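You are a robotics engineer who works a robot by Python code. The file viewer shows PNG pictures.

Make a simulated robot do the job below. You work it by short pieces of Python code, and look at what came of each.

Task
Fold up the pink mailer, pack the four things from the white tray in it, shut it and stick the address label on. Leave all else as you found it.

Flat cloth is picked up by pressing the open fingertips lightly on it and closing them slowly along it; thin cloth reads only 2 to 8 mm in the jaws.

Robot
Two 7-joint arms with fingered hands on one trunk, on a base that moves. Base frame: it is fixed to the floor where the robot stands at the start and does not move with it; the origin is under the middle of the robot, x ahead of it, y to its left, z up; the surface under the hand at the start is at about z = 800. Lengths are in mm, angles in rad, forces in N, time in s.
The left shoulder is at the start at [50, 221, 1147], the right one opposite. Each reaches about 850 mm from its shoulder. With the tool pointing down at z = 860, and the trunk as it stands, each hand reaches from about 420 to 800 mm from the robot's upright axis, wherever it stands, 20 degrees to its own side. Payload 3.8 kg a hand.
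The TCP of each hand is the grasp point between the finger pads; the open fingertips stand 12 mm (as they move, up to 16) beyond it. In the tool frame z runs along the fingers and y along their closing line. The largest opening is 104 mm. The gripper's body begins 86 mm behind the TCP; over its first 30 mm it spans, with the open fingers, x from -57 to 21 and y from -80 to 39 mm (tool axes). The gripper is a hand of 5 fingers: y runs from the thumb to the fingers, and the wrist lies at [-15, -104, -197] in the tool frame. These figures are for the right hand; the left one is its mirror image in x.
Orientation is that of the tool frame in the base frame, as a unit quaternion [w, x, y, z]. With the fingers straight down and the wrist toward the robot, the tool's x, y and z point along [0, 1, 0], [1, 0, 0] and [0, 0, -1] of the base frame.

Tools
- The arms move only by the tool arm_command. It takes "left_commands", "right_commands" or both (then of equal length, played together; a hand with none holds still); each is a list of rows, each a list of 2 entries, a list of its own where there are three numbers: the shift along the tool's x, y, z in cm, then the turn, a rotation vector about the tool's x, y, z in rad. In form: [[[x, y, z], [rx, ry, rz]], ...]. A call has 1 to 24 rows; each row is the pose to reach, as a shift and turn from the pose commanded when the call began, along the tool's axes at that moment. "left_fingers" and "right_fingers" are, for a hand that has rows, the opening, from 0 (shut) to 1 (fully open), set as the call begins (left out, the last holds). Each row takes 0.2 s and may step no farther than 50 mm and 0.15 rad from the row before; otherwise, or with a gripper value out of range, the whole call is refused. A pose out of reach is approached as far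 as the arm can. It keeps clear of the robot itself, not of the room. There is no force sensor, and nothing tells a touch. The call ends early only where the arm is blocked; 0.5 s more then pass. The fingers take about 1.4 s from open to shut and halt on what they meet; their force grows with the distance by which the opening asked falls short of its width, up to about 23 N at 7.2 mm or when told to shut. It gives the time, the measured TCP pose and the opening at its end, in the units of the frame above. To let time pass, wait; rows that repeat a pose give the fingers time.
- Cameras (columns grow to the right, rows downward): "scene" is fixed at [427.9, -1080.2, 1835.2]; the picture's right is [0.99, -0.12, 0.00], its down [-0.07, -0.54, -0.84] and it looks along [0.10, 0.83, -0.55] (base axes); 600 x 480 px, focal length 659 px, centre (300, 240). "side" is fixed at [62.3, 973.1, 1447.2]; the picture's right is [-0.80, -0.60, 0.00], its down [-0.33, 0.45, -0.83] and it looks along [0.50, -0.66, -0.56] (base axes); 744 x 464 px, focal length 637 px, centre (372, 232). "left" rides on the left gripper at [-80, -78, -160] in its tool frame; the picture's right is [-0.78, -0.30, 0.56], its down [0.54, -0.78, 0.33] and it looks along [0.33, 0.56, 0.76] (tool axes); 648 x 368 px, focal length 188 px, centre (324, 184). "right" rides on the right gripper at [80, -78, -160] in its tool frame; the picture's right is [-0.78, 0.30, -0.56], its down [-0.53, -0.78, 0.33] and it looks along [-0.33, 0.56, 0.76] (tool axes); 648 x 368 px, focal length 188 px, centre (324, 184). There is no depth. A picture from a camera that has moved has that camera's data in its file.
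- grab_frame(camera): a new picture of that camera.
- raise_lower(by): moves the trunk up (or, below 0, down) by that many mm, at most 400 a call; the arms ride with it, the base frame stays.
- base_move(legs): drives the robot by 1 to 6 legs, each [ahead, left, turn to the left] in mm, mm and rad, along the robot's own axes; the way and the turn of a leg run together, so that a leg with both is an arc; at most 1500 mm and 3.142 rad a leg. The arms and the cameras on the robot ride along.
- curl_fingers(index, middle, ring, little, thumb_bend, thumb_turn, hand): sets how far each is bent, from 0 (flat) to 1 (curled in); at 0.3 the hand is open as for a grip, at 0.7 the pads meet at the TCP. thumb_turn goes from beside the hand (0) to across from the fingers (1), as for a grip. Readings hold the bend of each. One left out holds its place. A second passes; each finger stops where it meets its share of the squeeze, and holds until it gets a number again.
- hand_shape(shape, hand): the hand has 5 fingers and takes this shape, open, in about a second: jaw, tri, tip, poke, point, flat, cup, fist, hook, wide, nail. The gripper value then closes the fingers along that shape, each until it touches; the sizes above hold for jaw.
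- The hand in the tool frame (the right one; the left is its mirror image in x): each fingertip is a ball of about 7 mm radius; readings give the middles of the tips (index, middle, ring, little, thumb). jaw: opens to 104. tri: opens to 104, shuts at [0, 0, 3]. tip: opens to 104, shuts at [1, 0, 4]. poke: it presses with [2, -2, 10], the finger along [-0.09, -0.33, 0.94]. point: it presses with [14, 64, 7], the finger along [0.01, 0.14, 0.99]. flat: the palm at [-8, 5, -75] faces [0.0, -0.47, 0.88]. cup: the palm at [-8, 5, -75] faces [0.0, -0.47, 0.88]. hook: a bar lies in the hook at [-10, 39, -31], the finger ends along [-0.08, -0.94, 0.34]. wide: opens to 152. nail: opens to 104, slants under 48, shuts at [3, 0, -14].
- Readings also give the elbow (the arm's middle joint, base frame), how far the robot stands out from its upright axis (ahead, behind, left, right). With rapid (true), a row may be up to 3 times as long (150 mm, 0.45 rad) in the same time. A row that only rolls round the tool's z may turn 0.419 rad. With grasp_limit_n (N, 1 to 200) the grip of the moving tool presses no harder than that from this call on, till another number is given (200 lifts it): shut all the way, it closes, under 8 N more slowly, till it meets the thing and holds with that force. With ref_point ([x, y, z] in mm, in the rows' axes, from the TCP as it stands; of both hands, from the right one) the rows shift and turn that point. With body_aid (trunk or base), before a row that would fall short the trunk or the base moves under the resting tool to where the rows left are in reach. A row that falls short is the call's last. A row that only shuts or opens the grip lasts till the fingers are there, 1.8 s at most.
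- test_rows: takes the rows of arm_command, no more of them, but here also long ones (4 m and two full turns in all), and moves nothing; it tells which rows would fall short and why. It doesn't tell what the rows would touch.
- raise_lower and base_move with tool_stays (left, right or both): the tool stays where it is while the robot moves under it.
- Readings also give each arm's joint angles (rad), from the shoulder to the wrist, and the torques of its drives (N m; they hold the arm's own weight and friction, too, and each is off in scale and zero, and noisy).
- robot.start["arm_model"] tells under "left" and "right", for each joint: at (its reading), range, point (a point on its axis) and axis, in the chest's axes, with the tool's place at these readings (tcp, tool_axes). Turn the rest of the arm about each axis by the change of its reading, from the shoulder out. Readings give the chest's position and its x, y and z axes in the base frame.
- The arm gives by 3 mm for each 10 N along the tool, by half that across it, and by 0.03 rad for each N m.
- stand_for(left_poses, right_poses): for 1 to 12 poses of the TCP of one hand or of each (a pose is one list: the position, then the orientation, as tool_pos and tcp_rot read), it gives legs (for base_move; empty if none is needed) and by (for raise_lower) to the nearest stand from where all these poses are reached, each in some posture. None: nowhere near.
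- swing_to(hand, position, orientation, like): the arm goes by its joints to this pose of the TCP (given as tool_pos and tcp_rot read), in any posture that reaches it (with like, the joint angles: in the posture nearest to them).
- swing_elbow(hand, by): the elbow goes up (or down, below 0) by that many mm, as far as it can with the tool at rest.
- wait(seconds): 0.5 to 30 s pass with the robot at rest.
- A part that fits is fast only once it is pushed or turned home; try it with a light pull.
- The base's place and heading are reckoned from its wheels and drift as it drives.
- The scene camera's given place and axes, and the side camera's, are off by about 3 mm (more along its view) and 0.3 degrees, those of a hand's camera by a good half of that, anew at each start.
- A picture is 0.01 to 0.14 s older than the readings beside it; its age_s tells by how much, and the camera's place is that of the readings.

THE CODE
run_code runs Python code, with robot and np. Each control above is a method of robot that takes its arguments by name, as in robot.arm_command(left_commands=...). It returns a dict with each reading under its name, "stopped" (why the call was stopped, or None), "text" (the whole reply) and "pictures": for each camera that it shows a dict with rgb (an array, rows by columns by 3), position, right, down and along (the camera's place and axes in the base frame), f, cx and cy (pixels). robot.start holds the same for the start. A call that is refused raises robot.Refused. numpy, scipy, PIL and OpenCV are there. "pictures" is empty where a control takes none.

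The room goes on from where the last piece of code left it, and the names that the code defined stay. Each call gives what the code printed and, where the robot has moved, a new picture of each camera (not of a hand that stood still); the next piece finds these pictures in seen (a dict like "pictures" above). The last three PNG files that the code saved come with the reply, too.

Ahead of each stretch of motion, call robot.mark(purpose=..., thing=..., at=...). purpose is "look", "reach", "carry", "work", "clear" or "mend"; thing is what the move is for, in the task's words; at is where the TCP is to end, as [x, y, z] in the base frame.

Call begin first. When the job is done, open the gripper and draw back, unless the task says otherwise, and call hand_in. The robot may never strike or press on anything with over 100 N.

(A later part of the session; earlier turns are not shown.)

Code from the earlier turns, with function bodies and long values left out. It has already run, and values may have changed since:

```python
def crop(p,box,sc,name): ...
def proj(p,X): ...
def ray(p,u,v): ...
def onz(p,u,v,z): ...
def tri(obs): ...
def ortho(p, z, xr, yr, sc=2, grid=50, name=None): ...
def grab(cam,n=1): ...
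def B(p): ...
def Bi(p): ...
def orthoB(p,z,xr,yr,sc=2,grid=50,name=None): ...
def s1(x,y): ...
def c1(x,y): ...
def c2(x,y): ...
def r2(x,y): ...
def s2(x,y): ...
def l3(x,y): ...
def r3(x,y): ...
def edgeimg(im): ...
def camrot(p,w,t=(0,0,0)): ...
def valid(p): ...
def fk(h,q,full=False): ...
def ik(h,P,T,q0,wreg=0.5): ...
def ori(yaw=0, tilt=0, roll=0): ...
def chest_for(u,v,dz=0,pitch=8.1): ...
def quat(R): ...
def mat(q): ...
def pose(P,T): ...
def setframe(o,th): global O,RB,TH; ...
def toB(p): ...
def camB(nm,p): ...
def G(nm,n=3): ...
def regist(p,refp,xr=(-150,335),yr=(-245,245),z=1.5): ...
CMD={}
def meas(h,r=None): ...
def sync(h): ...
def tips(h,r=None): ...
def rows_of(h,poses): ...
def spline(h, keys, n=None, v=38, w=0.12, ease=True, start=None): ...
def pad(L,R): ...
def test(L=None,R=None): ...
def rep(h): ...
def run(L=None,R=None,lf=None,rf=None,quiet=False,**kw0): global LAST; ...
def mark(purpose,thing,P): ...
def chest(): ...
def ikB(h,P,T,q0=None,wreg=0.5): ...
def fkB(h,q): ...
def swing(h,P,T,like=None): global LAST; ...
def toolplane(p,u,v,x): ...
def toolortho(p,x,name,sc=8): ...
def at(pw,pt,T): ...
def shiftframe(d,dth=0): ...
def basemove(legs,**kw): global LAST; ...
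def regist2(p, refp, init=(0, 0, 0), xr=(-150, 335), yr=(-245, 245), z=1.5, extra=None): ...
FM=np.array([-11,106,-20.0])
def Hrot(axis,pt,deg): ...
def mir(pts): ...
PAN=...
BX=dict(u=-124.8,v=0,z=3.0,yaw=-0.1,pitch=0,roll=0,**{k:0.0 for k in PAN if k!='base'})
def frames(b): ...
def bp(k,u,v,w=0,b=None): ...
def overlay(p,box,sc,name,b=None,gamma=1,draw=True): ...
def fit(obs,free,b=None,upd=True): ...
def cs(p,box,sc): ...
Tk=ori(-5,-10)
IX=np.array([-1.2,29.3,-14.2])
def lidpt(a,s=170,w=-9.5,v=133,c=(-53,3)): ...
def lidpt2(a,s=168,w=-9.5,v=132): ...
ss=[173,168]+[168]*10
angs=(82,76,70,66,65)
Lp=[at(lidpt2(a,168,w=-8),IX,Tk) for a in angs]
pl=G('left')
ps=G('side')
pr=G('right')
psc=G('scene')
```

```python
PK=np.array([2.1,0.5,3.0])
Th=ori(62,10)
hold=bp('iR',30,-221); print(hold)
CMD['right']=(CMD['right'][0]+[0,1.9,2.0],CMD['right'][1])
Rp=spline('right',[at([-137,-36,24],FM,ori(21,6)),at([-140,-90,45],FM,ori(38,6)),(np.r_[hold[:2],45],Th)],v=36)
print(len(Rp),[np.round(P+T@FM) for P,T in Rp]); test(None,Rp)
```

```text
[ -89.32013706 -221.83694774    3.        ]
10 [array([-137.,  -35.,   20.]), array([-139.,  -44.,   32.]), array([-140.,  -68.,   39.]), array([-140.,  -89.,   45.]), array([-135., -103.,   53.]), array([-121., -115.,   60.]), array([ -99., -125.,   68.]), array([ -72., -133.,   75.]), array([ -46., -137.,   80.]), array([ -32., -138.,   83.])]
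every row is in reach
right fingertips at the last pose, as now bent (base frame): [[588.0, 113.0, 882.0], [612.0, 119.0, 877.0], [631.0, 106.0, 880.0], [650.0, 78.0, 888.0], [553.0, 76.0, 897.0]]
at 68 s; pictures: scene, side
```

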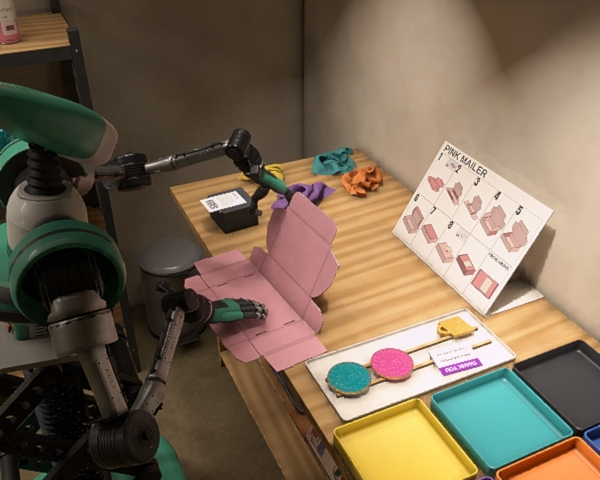

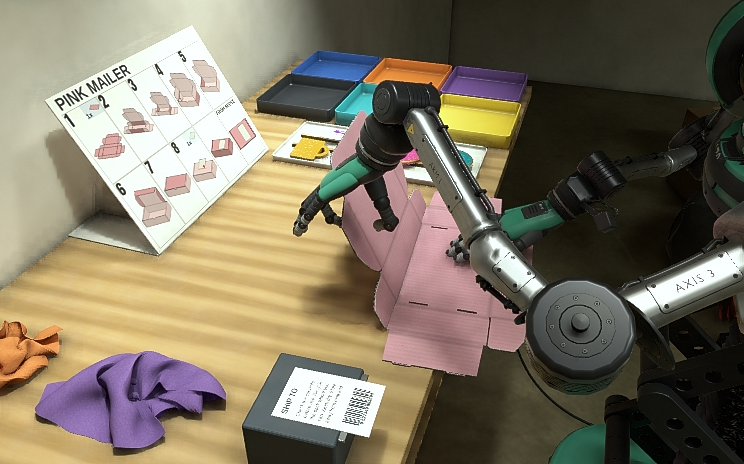

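```python
Rp=spline('right',[at([-137,-36,24],FM,ori(21,6)),at([-140,-85,45],FM,ori(38,6)),([-122,-222,32],Th)],v=36)
mark('reach','pink mailer',np.r_[hold[:2],10])
run(None,Rp)
LAST=robot.hand_shape(shape='poke',hand='right')
LAST=robot.raise_lower(by=70,tool_stays='both'); print(LAST['stopped'],chest()); rep('left');rep('right')
pl=G('left');ps=G('side');pr=G('right');psc=G('scene')
overlay(ps,(250,100,550,400),4,'c.png');overlay(pr,(0,0,648,368),2,'b.png');overlay(pl,(100,0,648,368),2.5,'a.png')
```

```text
EXTRA ["right joints allow a turn about the tool's z of: [2.269, -2.618]"]
right P [-122.6 -223.2   27.5] err [-0.6 -1.2 -4.5] rot [ 0.003  0.016 -0.001] w 0.0 elbow [-479. -474.  213.]
   q [0.515, 1.07, -0.529, 1.805, 1.656, -0.955, -0.798] tau [11.53, 7.33, 10.86, 3.24, 0.63, 0.64, 0.17]
   tips tool [[12.4, 97.3, -24.8], [-10.9, 107.2, -20.0], [-31.9, 96.9, -24.6], [-54.2, 74.5, -36.6], [39.9, 56.7, -46.8]]
   index [ -89.9 -136.7   68.6] thumb [-134.5 -162.5   83.8]
None (array([-617.89700605,   -2.88621465,  424.3       ]), array([[ 0.99756874, -0.00187453,  0.06991989],
       [ 0.00191449,  0.99997257,  0.00013963],
       [-0.0699    ,  0.        ,  0.9976    ]]))
left P [-36.9 145.7 141.6] err [-0.5  0.3 -1.4] rot [-0.     0.002 -0.007] w 43.9 elbow [-361.  365.  289.]
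   q [1.031, 0.597, -0.92, 1.562, 0.784, -1.429, 0.628] tau [17.62, 1.38, 5.51, 4.47, -0.67, 0.36, 0.22]
   tips tool [[-0.7, 29.4, -14.2], [11.3, 88.9, -5.2], [31.5, 84.1, -10.9], [49.2, 68.5, -28.1], [-1.1, -29.9, -15.6]]
   index [ -5.7 142.1 150.4] thumb [-63.6 147.2 162.2]
right P [-121.3 -222.6   27. ] err [ 0.7 -0.6 -5. ] rot [ 0.003  0.016 -0.003] w 0.0 elbow [-480. -445.  256.]
   q [0.464, 0.925, -0.618, 1.585, 1.635, -0.908, -0.969] tau [12.74, 7.7, 9.88, 4.39, 0.55, 0.52, 0.25]
   tips tool [[1.8, 0.1, 2.5], [-9.2, -3.7, -47.3], [-25.1, -7.5, -56.3], [-37.6, -8.5, -60.9], [6.4, -3.0, -41.1]]
   index [-122.6 -221.3   24.6] thumb [-131.  -228.6   67.1]
at 73 s; pictures: scene, right, side, c.png, b.png, a.png
```

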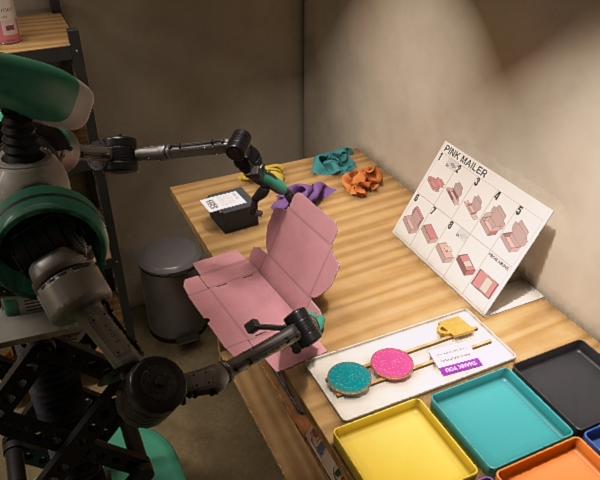

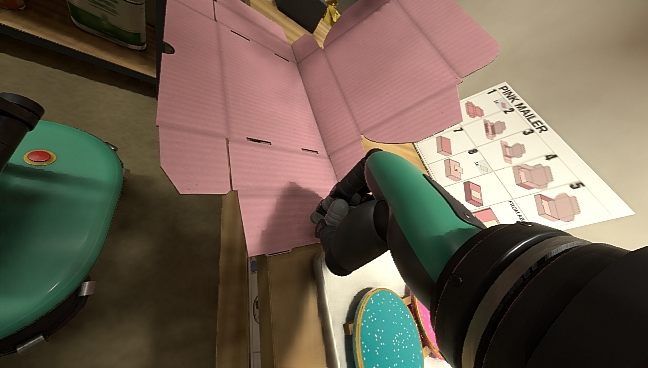

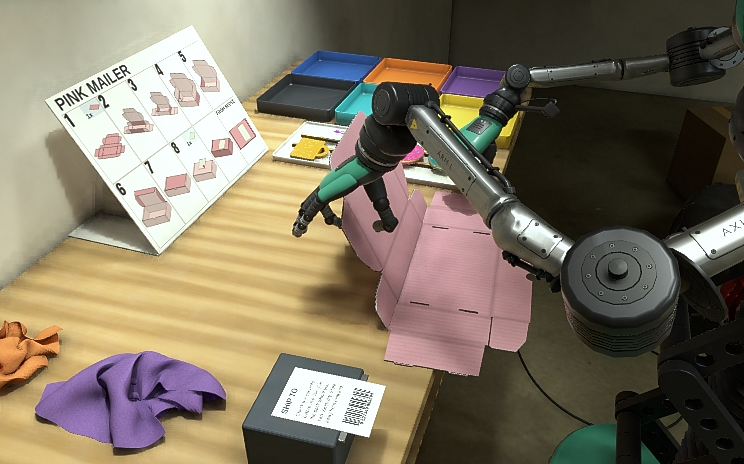

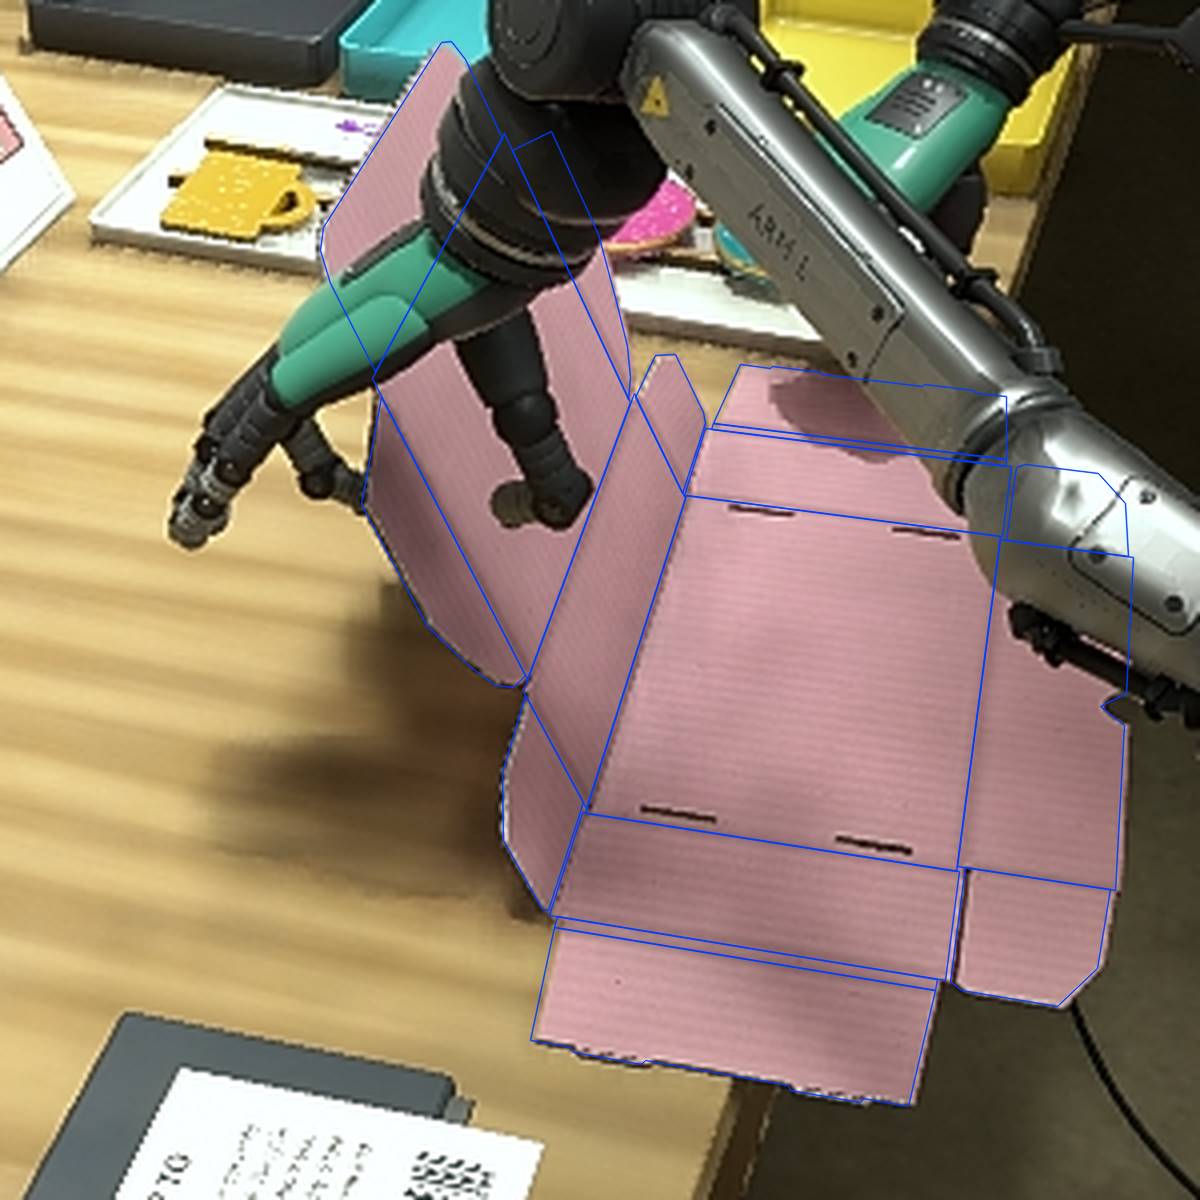

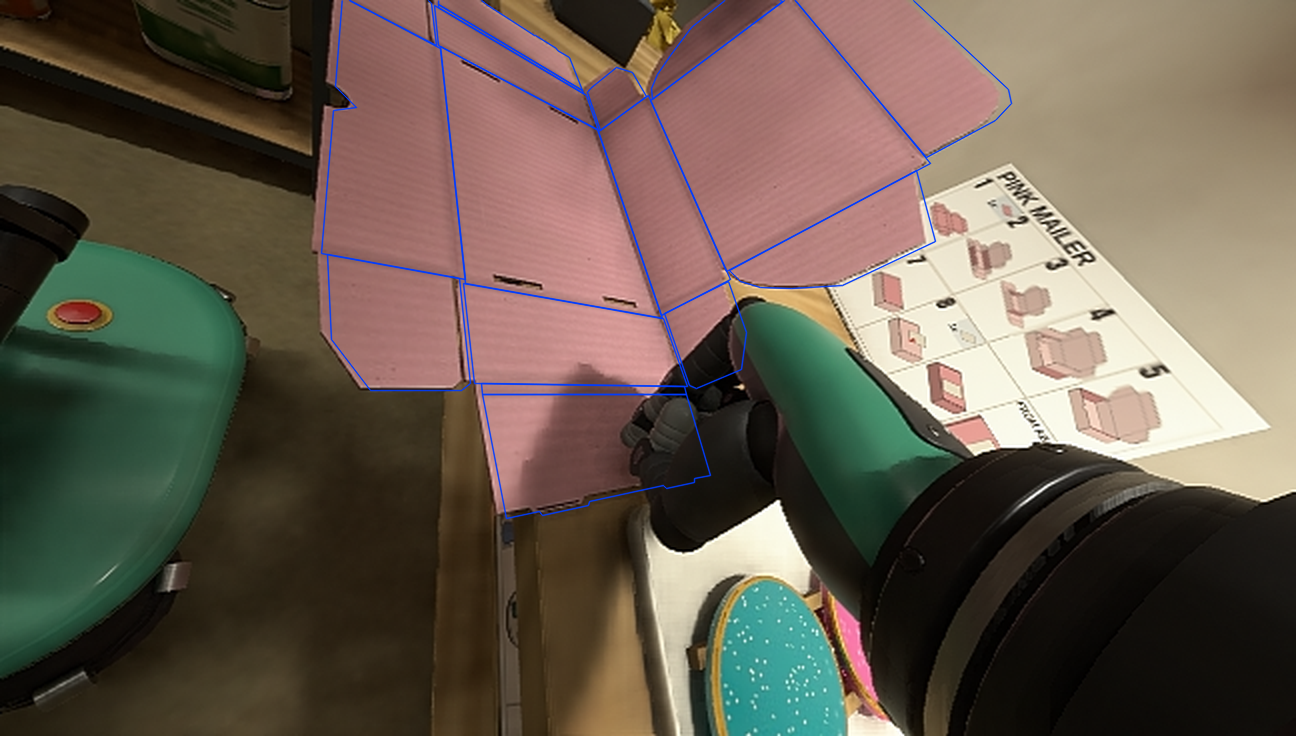

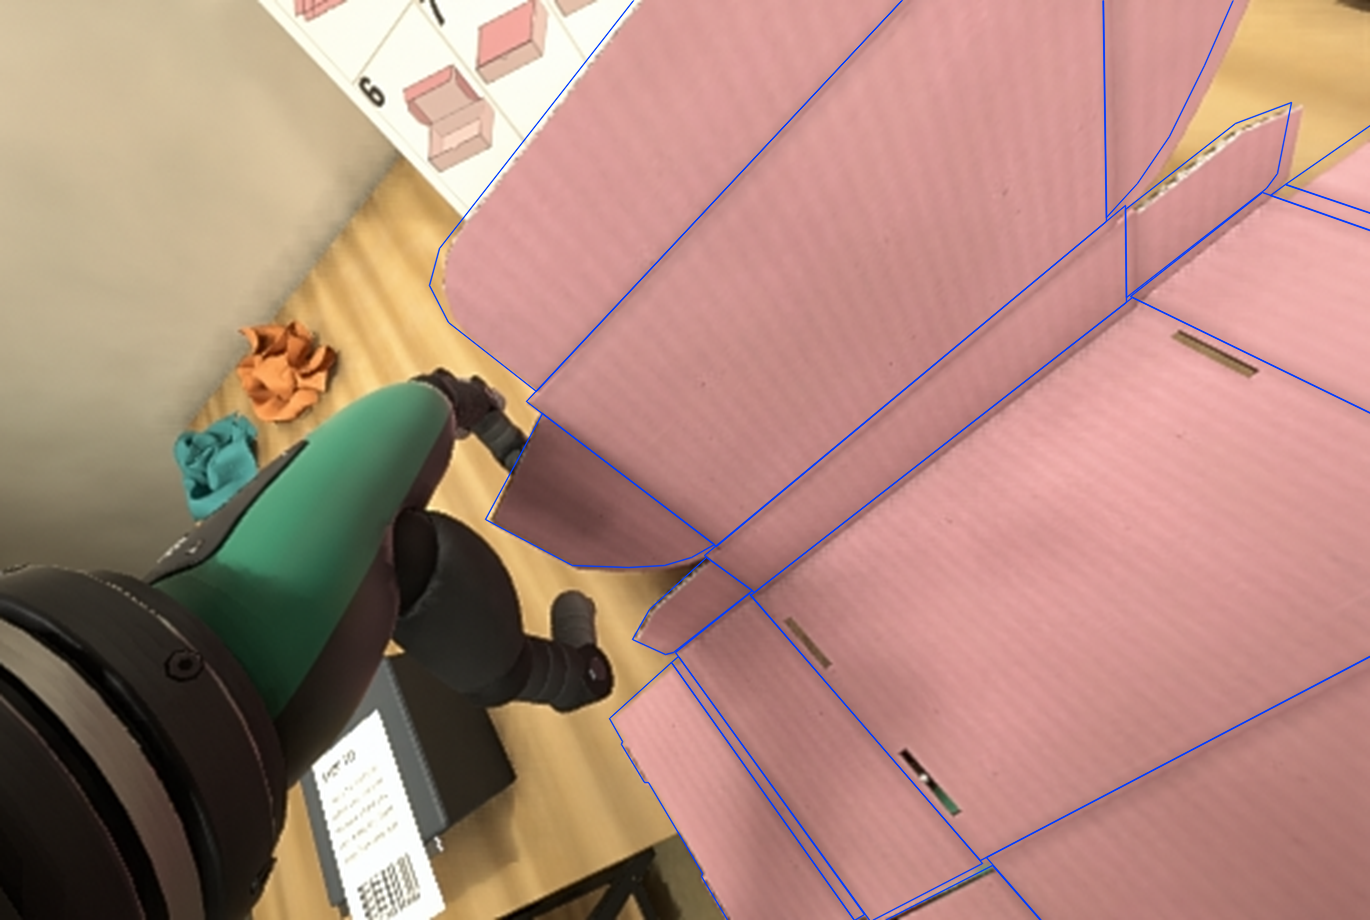

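```python
import inspect
print(BX)
print(PAN)
ps=G('scene'); pd=G('side')
from PIL import Image
Image.fromarray(ps['rgb'].astype(np.uint8)).resize((1200,960),Image.LANCZOS).save('a.png')
Image.fromarray(pd['rgb'].astype(np.uint8)).resize((1488,928),Image.LANCZOS).save('b.png')
```

```text
{'u': -141.5, 'v': -5, 'z': 3, 'yaw': 5.8, 'pitch': 0, 'roll': 0, 'front': 0, 'back': 64, 'lid': 1, 'tuck': 0.0, 'eFL': 0.0, 'eBL': 0.0, 'dL': 0, 'oL': 0, 'sL': 0.0, 'iL': 0.0, 'eFR': 0.0, 'eBR': 0.0, 'dR': 0, 'oR': 0, 'sR': 0.0, 'iR': 0.0}
{'base': (None, None, None, [(-72, -116), (-72, 116), (72, 116), (72, -116)]), 'front': ('base', (0, 1, 0), (-72, 0, 0), [(-72, -113), (-72, 113), (-131, 113), (-131, 11), (-121, 0), (-131, -11), (-131, -113)]), 'back': ('base', (0, -1, 0), (72, 0, 0), [(72, -113), (72, 113), (131, 113), (131, -113)]), 'lid': ('back', (0, -1, 0), (131, 0, 0), [(131, -105), (131, 105), (270, 105), (270, -105)]), 'tuck': ('lid', (0, -1, 0), (270, 0, 0), [(270, -100), (270, 100), (308, 100), (319, 95), (323, 85), (323, -85), (319, -95), (308, -100)]), 'eFL': ('front', (1, 0, 0), (0, 113, 0), [(-75, 113), (-75, 176), (-79, 180), (-113, 180), (-126, 157), (-129, 113)]), 'eBL': ('back', (1, 0, 0), (0, 113, 0), [(75, 113), (75, 176), (79, 180), (113, 180), (126, 157), (129, 113)]), 'dL': ('lid', (1, 0, 0), (0, 105, 0), [(133, 105), (137, 118), (147, 130), (165, 141), (193, 155), (247, 155), (262, 105)]), 'oL': ('base', (1, 0, 0), (0, 116, 0), [(-73, 116), (-73, 176), (73, 176), (73, 116)]), 'sL': ('oL', (1, 0, 0), (0, 176, 0), [(-70, 176), (-70, 182), (70, 182), (70, 176)]), 'iL': ('sL', (1, 0, 0), (0, 182, 0), [(-70, 182), (-66, 240), (-51, 240), (-50, 242), (-26, 242), (-25, 240), (25, 240), (26, 242), (50, 242), (51, 240), (66, 240), (70, 182)]), 'eFR': ('front', (-1, 0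, 0), (0, -113, 0), [(-75, -113), (-75, -176), (-79, -180), (-113, -180), (-126, -157), (-129, -113)]), 'eBR': ('back', (-1, 0, 0), (0, -113, 0), [(75, -113), (75, -176), (79, -180), (113, -180), (126, -157), (129, -113)]), 'dR': ('lid', (-1, 0, 0), (0, -105, 0), [(133, -105), (137, -118), (147, -130), (165, -141), (193, -155), (247, -155), (262, -105)]), 'oR': ('base', (-1, 0, 0), (0, -116, 0), [(-73, -116), (-73, -176), (73, -176), (73, -116)]), 'sR': ('oR', (-1, 0, 0), (0, -176, 0), [(-70, -176), (-70, -182), (70, -182), (70, -176)]), 'iR': ('sR', (-1, 0, 0), (0, -182, 0), [(-70, -182), (-66, -240), (-51, -240), (-50, -242), (-26, -242), (-25, -240), (25, -240), (26, -242), (50, -242), (51, -240), (66, -240), (70, -182)])}
at 73 s; pictures: a.png, b.png
```

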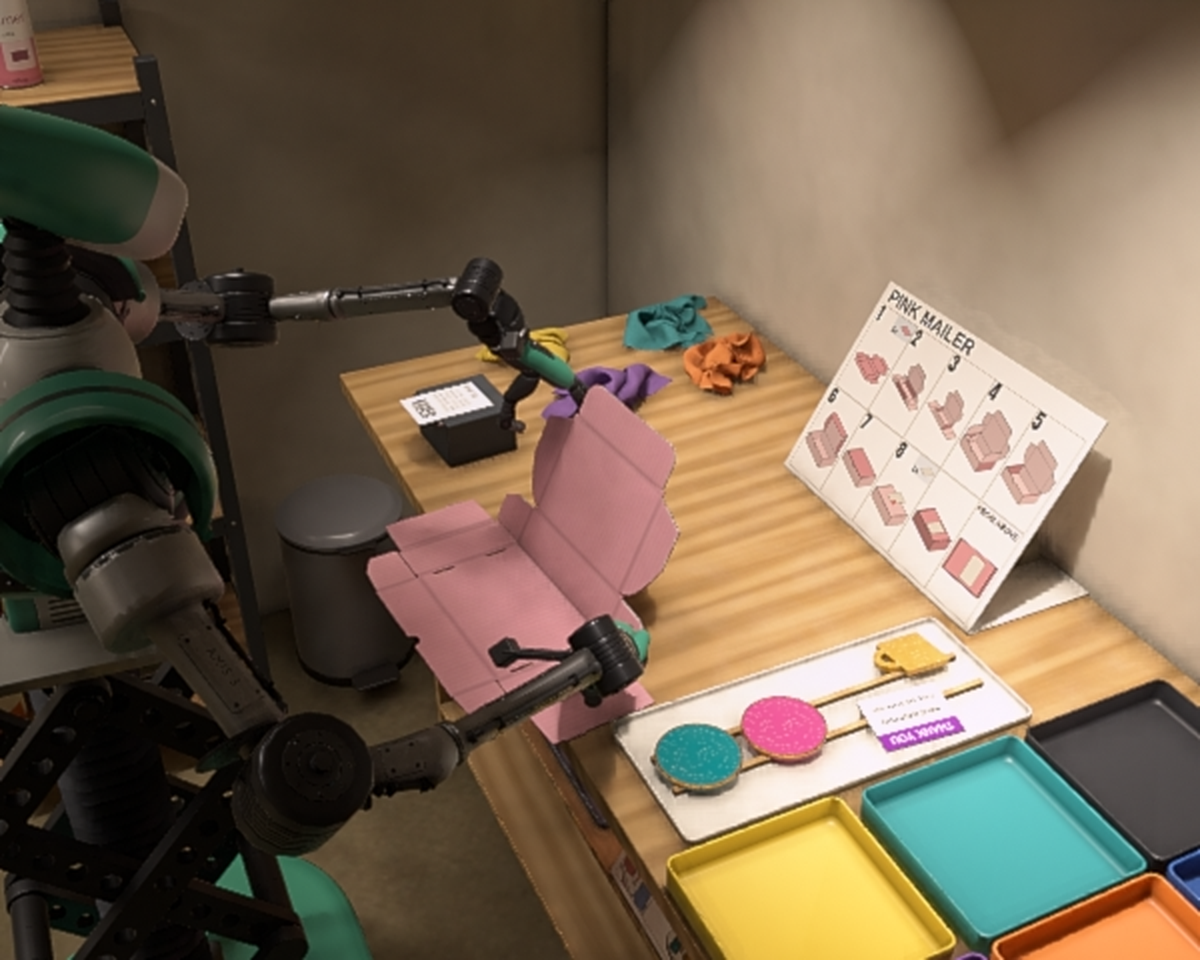

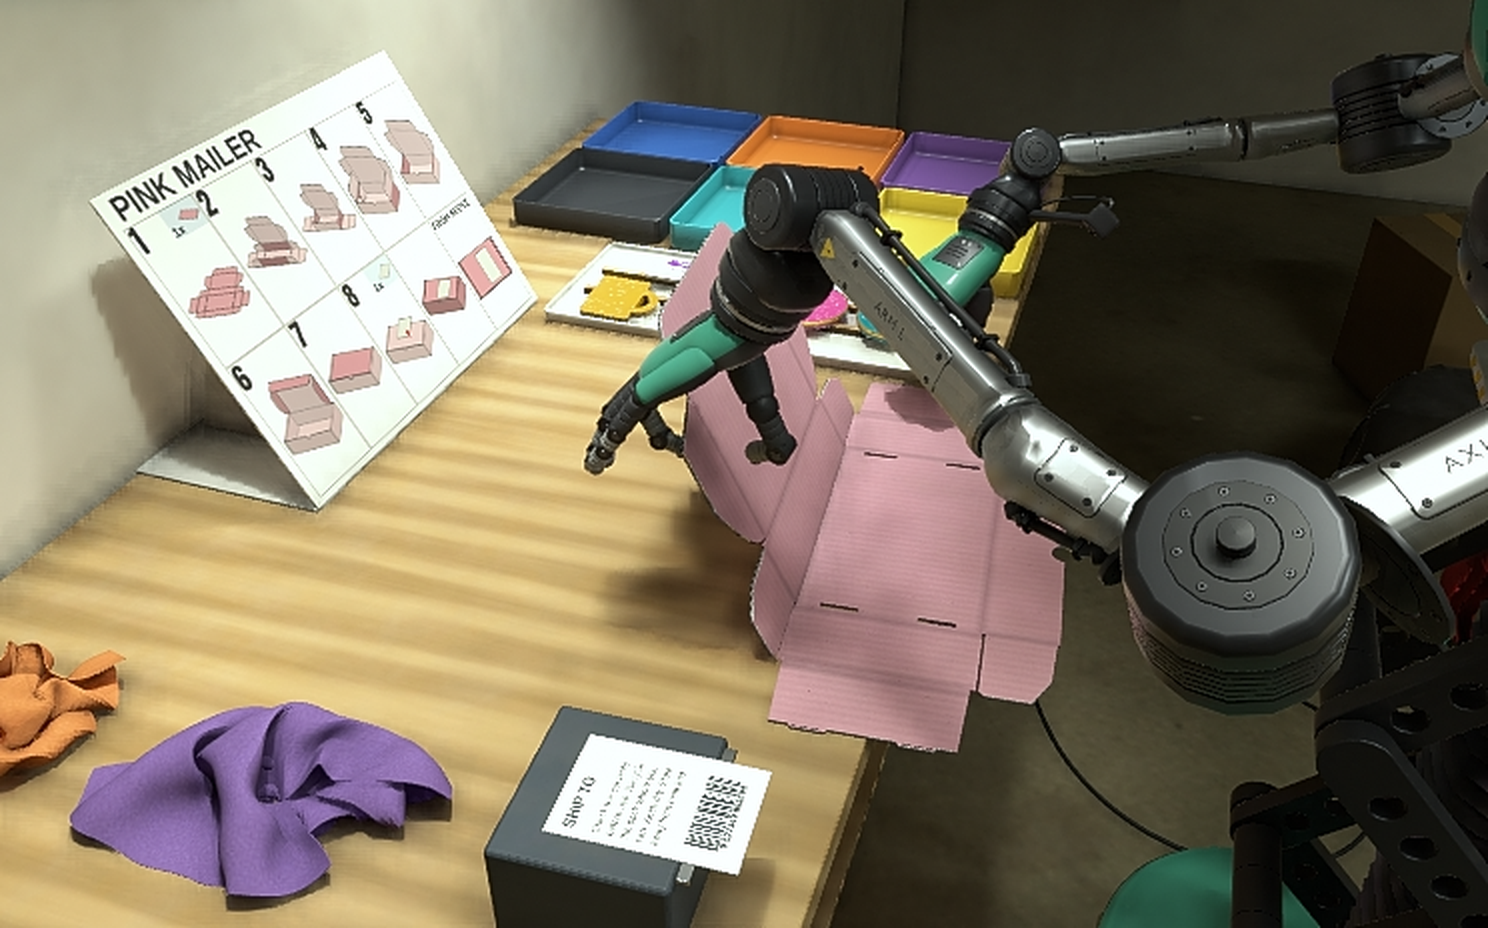

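```python
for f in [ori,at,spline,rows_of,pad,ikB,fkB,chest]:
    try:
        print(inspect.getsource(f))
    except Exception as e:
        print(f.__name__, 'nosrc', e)
print(LAST['text'])
pl=G('left'); pr=G('right')
overlay(pl,(0,0,648,368),2,'a.png')
overlay(pr,(0,0,648,368),2,'b.png')
overlay(ps,(150,170,360,390),5,'c.png')
```

```text
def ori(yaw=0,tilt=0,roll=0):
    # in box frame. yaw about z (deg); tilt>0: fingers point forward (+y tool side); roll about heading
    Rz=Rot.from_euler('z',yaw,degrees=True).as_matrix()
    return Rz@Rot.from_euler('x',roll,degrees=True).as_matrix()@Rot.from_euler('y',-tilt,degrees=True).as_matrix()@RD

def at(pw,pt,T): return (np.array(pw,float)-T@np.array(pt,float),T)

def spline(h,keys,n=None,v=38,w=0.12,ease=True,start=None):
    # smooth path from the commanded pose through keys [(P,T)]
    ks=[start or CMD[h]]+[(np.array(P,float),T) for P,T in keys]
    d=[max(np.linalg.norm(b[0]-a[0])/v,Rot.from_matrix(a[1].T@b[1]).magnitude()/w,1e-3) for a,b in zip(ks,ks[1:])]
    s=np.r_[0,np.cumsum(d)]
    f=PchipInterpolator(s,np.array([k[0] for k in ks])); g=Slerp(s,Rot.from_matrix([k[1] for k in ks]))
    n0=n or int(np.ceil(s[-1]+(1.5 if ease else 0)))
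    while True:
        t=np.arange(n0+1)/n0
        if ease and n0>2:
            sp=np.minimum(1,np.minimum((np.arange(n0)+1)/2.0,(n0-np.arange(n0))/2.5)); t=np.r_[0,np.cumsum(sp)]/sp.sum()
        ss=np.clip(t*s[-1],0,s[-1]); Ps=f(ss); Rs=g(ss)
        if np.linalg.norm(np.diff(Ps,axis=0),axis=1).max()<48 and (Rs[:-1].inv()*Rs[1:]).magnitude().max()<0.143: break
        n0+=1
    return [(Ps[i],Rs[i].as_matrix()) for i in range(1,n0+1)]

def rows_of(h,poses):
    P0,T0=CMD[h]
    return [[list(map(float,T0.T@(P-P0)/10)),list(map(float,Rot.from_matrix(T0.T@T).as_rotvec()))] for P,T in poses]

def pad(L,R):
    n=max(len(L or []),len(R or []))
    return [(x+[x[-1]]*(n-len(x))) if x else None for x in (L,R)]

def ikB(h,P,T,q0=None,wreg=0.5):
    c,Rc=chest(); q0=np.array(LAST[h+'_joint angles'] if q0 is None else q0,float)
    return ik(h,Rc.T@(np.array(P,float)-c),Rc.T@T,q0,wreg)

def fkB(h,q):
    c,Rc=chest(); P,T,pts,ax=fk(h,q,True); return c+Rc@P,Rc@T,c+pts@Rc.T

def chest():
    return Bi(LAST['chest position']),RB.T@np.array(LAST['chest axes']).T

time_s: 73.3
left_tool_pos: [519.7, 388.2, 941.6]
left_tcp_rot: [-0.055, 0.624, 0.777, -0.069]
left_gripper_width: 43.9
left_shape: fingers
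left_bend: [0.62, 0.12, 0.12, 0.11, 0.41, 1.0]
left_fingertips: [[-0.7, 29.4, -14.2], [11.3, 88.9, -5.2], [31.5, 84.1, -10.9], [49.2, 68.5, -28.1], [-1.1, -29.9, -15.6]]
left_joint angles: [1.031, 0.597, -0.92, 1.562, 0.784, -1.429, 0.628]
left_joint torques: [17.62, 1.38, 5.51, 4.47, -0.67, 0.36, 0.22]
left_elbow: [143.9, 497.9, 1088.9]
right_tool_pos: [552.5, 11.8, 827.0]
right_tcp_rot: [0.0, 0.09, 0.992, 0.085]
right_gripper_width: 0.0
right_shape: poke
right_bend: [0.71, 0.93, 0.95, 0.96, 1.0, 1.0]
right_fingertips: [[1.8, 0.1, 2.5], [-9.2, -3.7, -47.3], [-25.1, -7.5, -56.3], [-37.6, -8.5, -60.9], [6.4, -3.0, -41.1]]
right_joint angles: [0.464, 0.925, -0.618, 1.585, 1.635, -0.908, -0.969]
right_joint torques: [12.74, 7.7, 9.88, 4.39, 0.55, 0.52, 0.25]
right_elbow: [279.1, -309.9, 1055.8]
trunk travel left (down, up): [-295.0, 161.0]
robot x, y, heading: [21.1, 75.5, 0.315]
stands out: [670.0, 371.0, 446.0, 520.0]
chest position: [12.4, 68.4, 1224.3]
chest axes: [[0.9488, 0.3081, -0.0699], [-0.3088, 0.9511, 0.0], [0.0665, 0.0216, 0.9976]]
at 73 s; pictures: a.png, b.png, c.png
```

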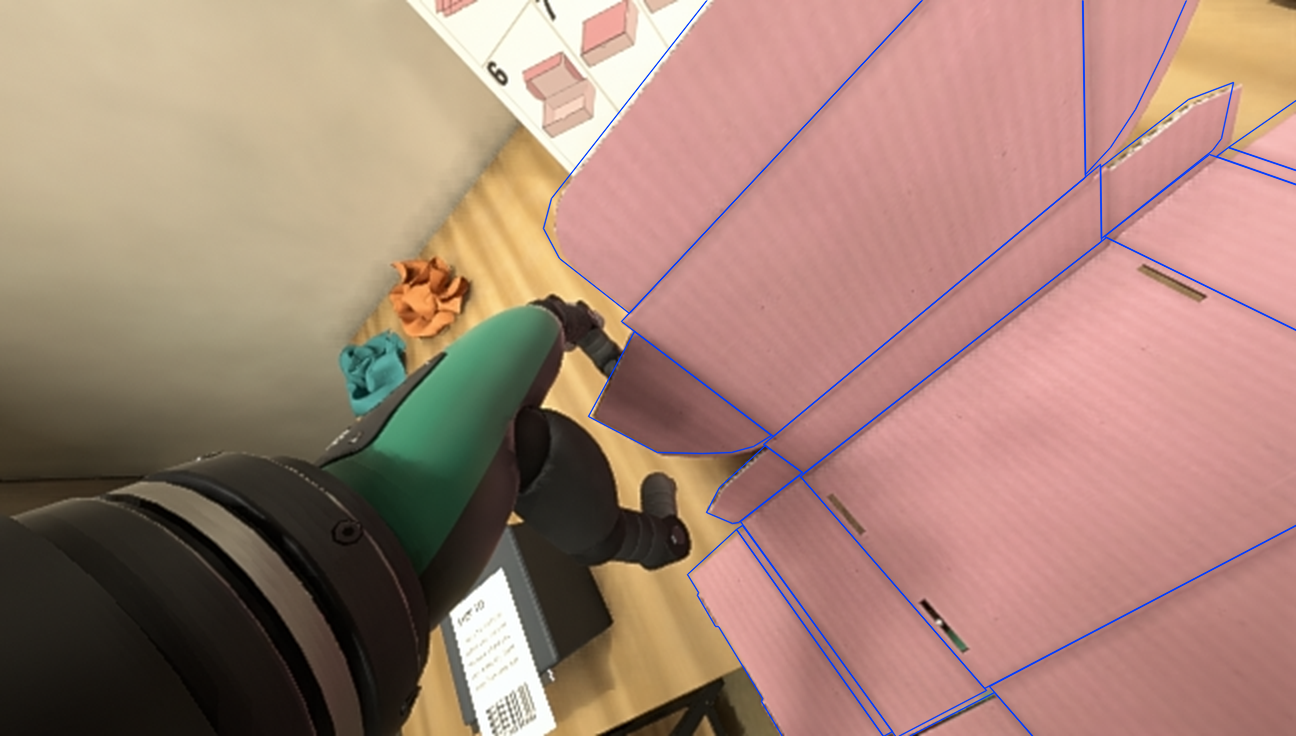

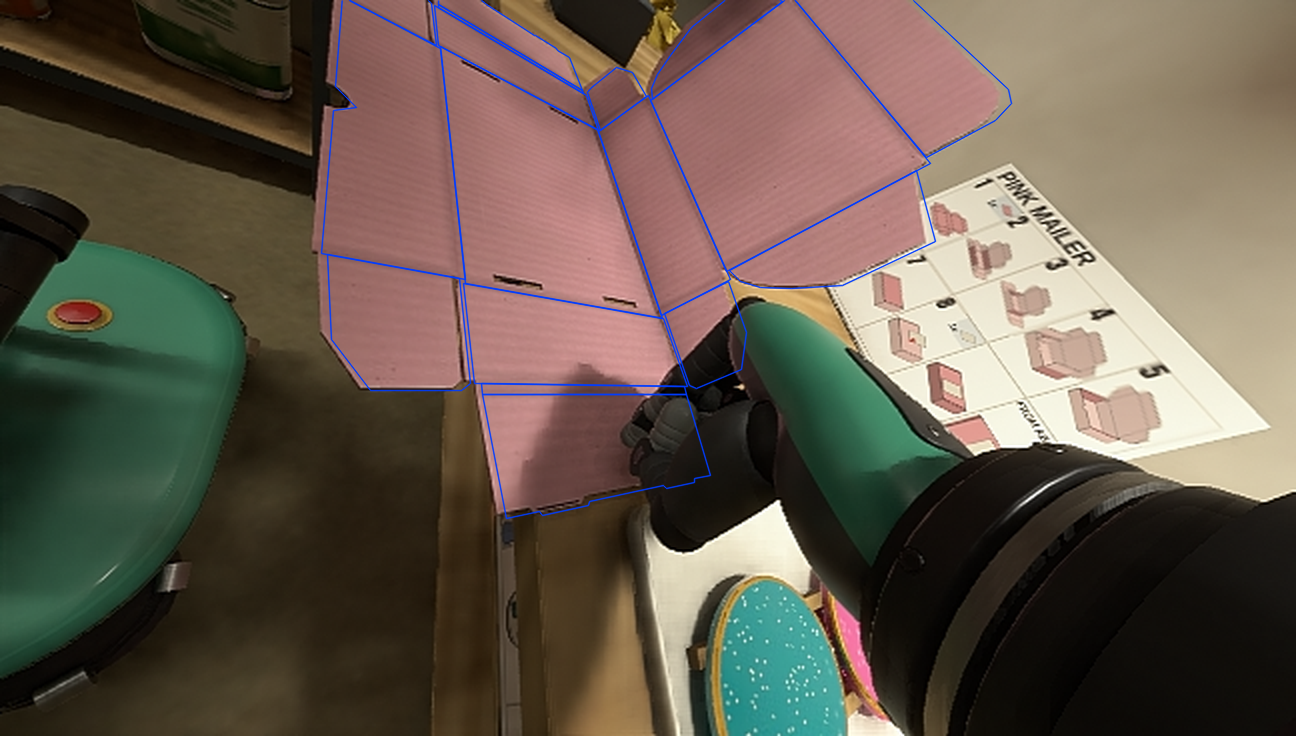

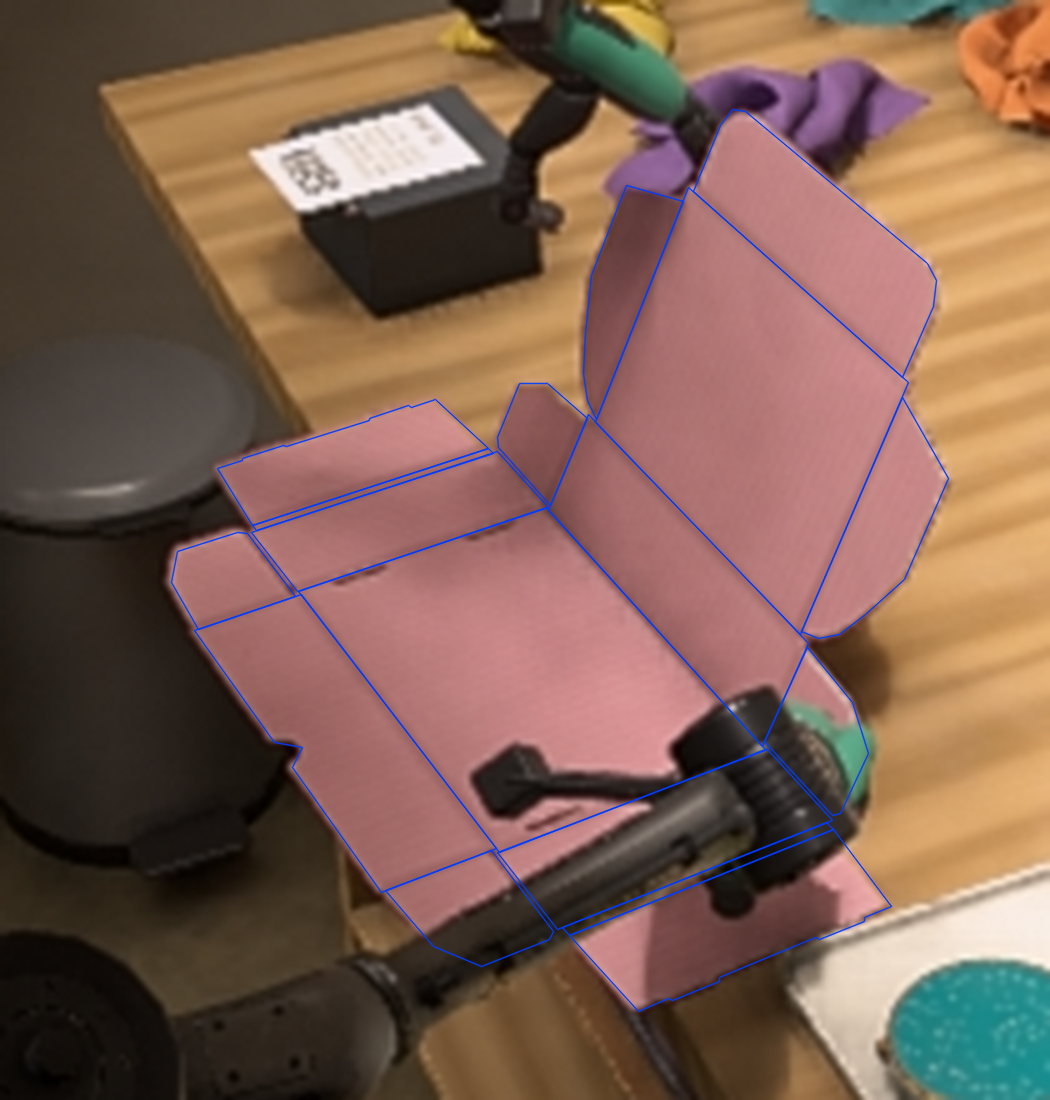

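```python
sync('right')
print(hold, bp('iR',50,-222), bp('iR',70,-182), bp('iR',66,-240))
k=[at((-100,-222,22),PK,Th),at((hold[0],hold[1],13),PK,Th),at((hold[0],hold[1],5.0),PK,Th)]
R=spline('right',k,v=16)
mark('work','pink mailer: hold the blank down',k[-1][0])
run(None,R)
pr=G('right'); overlay(pr,(150,60,500,330),3.5,'a.png')
```

```text
[ -89.32013706 -221.83694774    3.        ] [ -69.32146658 -220.8107025     3.        ] [ -53.46610429 -178.9943482     3.        ] [ -51.58436189 -237.1016545     3.        ]
EXTRA ["right joints allow a turn about the tool's z of: [4.363, -2.094]"]
right P [ -89.9 -222.2   13.7] err [-2.   1.5  5.8] rot [ 0.004  0.002 -0.   ] w 0.0 elbow [-457. -424.  243.]
   q [0.555, 0.808, -0.639, 1.401, 1.618, -0.946, -1.056] tau [10.88, 7.28, 6.56, 2.86, -0.15, 0.49, 0.03]
   tips tool [[2.8, -2.8, 2.2], [-9.2, -3.7, -47.3], [-25.1, -7.5, -56.3], [-37.6, -8.5, -60.9], [6.4, -3.0, -41.1]]
   index [ -93.5 -223.    11.1] thumb [-100.2 -228.2   53.7]
at 75 s; pictures: scene, right, side, a.png
```

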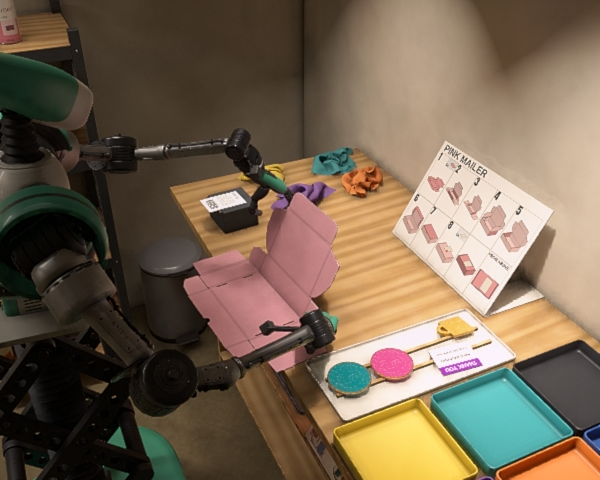

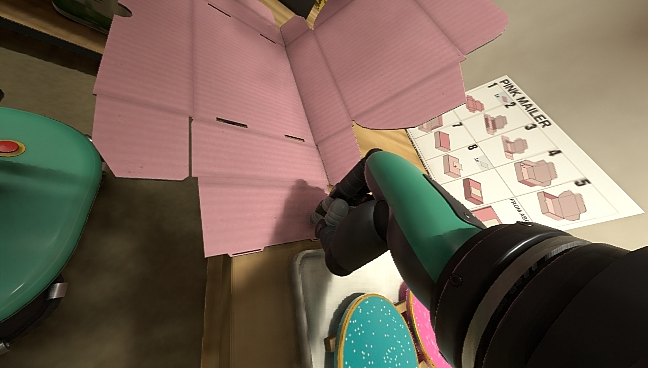

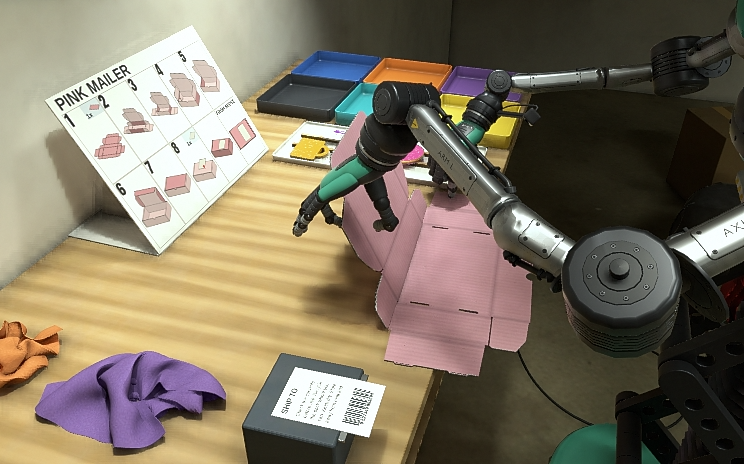

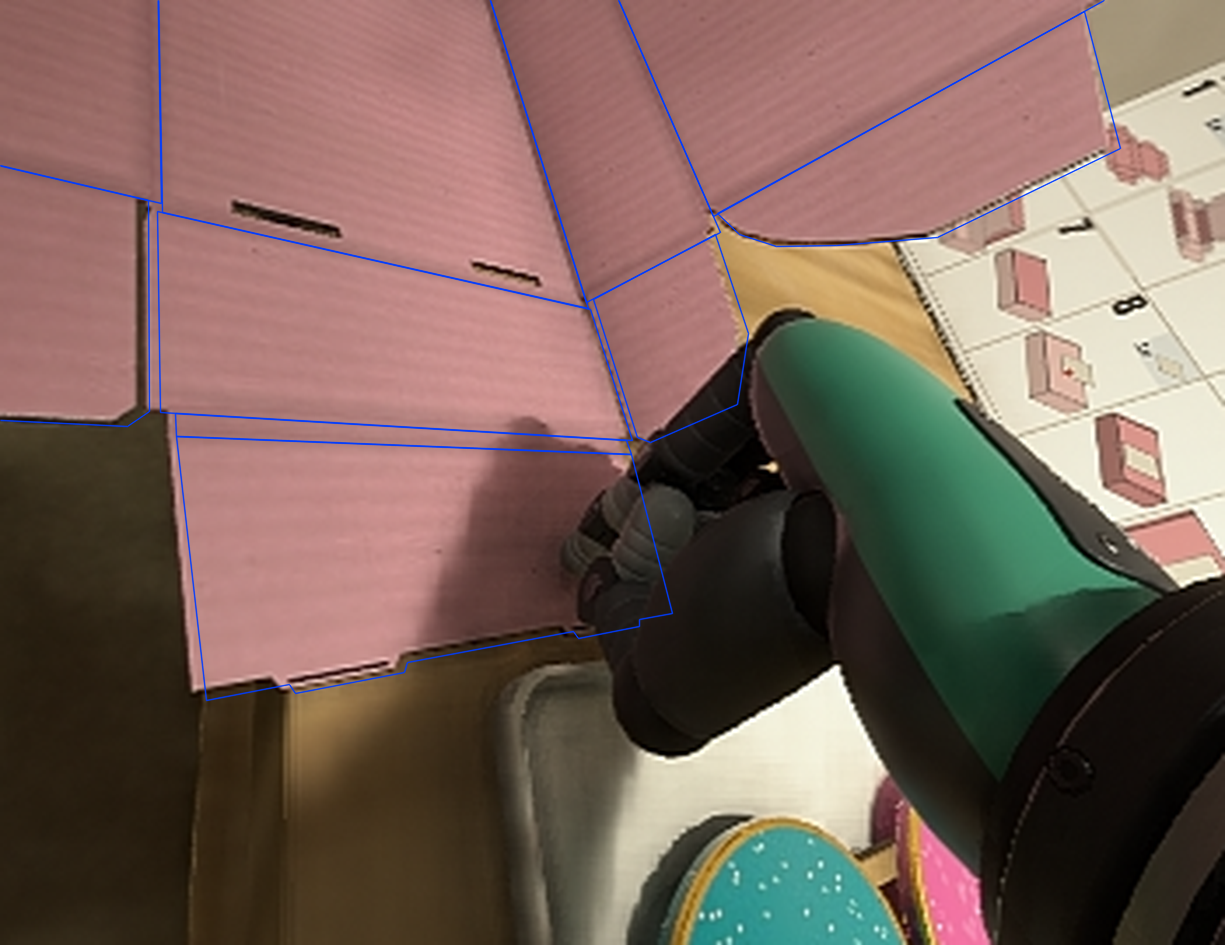

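```python
print(tips('left')[0], [np.round(lidpt2(a,168,-8,132),1) for a in (64,66,90,130,174)])
def Tfold(a): return ori(np.interp(a,[65,174],[-5,-5]),np.interp(a,[65,130,174],[-10,-8,6]))
k=[at(lidpt2(a,168,-8,132),IX,Tfold(a)) for a in (75,90,105,120,135,150,162,173)]
L=spline('left',k,v=24)
print(len(L)); test(L)
q=None
for P,T in k:
    r=ikB('left',P,T,q); print(r)
    q=r[0] if isinstance(r,tuple) else r
```

```text
[ -6.10391974 142.42105026 151.05392183] [array([ -2.8, 141.8, 150.5]), array([ -8. , 141.2, 153.2]), array([-75.2, 134.4, 171. ]), array([-184.5,  123.3,  136.8]), array([-248.6,  116.8,   28.5])]
15
every row is in reach
left fingertips at the last pose, as now bent (base frame): [[326.0, 297.0, 831.0], [383.0, 322.0, 829.0], [373.0, 340.0, 834.0], [353.0, 354.0, 849.0], [269.0, 284.0, 827.0]]
(array([ 1.00490088,  0.648653  , -0.90784362,  1.69948976,  0.78355899, -1.482511  ,  0.6962508 ]), np.float64(0.00033908455807792943))
(array([ 0.95003331,  0.72782786, -0.89422722,  1.89746981,  0.78303159, -1.53712982,  0.79131554]), np.float64(0.0004675118352626907))
(array([ 0.88133635,  0.80114411, -0.89305134,  2.07474458,  0.76304161, -1.56381146,  0.88613263]), np.float64(0.0004391771759898668))
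(array([ 0.79986473,  0.86682967, -0.91228771,  2.22180792,  0.71040875, -1.56062033,  0.97597096]), np.float64(0.0004331906170761793))
(array([ 0.69742993,  0.93049637, -0.96281375,  2.33962597,  0.58336642, -1.5117896 ,  1.06609383]), np.float64(0.0005628144439343013))
(array([ 0.56701554,  0.98809949, -1.05417664,  2.41270473,  0.33181299, -1.41083391,  1.16979395]), np.float64(0.0008995797454644512))
(array([ 0.46653509,  1.00585871, -1.13461232,  2.40538823,  0.10438104, -1.32300343,  1.25198594]), np.float64(0.0007811804033090932))
(array([ 0.38701507,  0.99850332, -1.19815384,  2.34938189, -0.09830042, -1.23994619,  1.3316491 ]), np.float64(0.0007040837921739692))
at 75 s; pictures: scene, side
```

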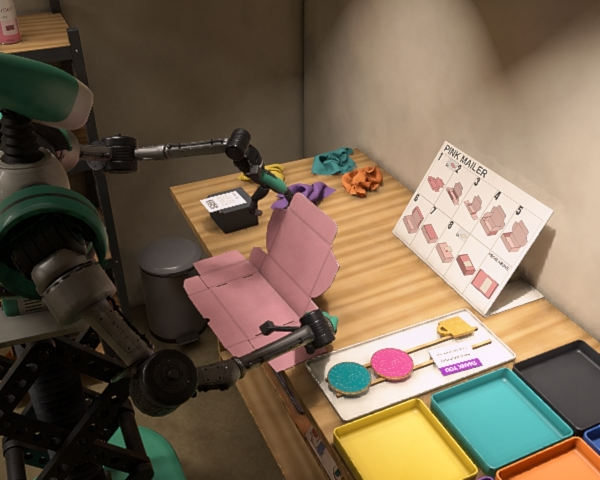

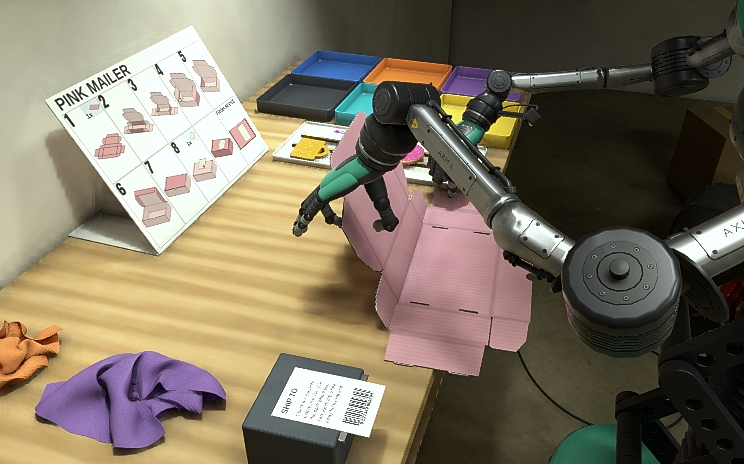

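```python
mark('work','pink mailer: fold the back wall crease',k[-1][0])
run(L,None)
ps=G('scene'); pd=G('side'); pl=G('left'); pr=G('right')
b=dict(BX,back=166,lid=8,dL=6)
overlay(ps,(150,170,360,390),5,'a.png',b)
overlay(pr,(0,0,648,368),2,'b.png',b)
overlay(pl,(0,0,648,368),2,'c.png',b)
```

```text
EXTRA ["left joints allow a turn about the tool's z of: [5.061, -1.396]"]
left P [-276.   122.    15.8] err [-0.4  1.5  1.4] rot [-0.005 -0.014 -0.002] w 43.8 elbow [-515.  450.  252.]
   q [0.347, 1.005, -1.166, 2.358, -0.122, -1.225, 1.326] tau [3.88, 2.69, 1.75, 5.02, 0.1, 0.3, 0.05]
   tips tool [[-0.7, 29.4, -14.2], [11.2, 91.0, -7.0], [31.5, 84.1, -10.9], [49.2, 68.5, -28.1], [-1.1, -29.9, -15.6]]
   index [-248.6  118.9   33.2] thumb [-307.5  123.8   27.9]
at 79 s; pictures: scene, left, side, a.png, b.png, c.png
```

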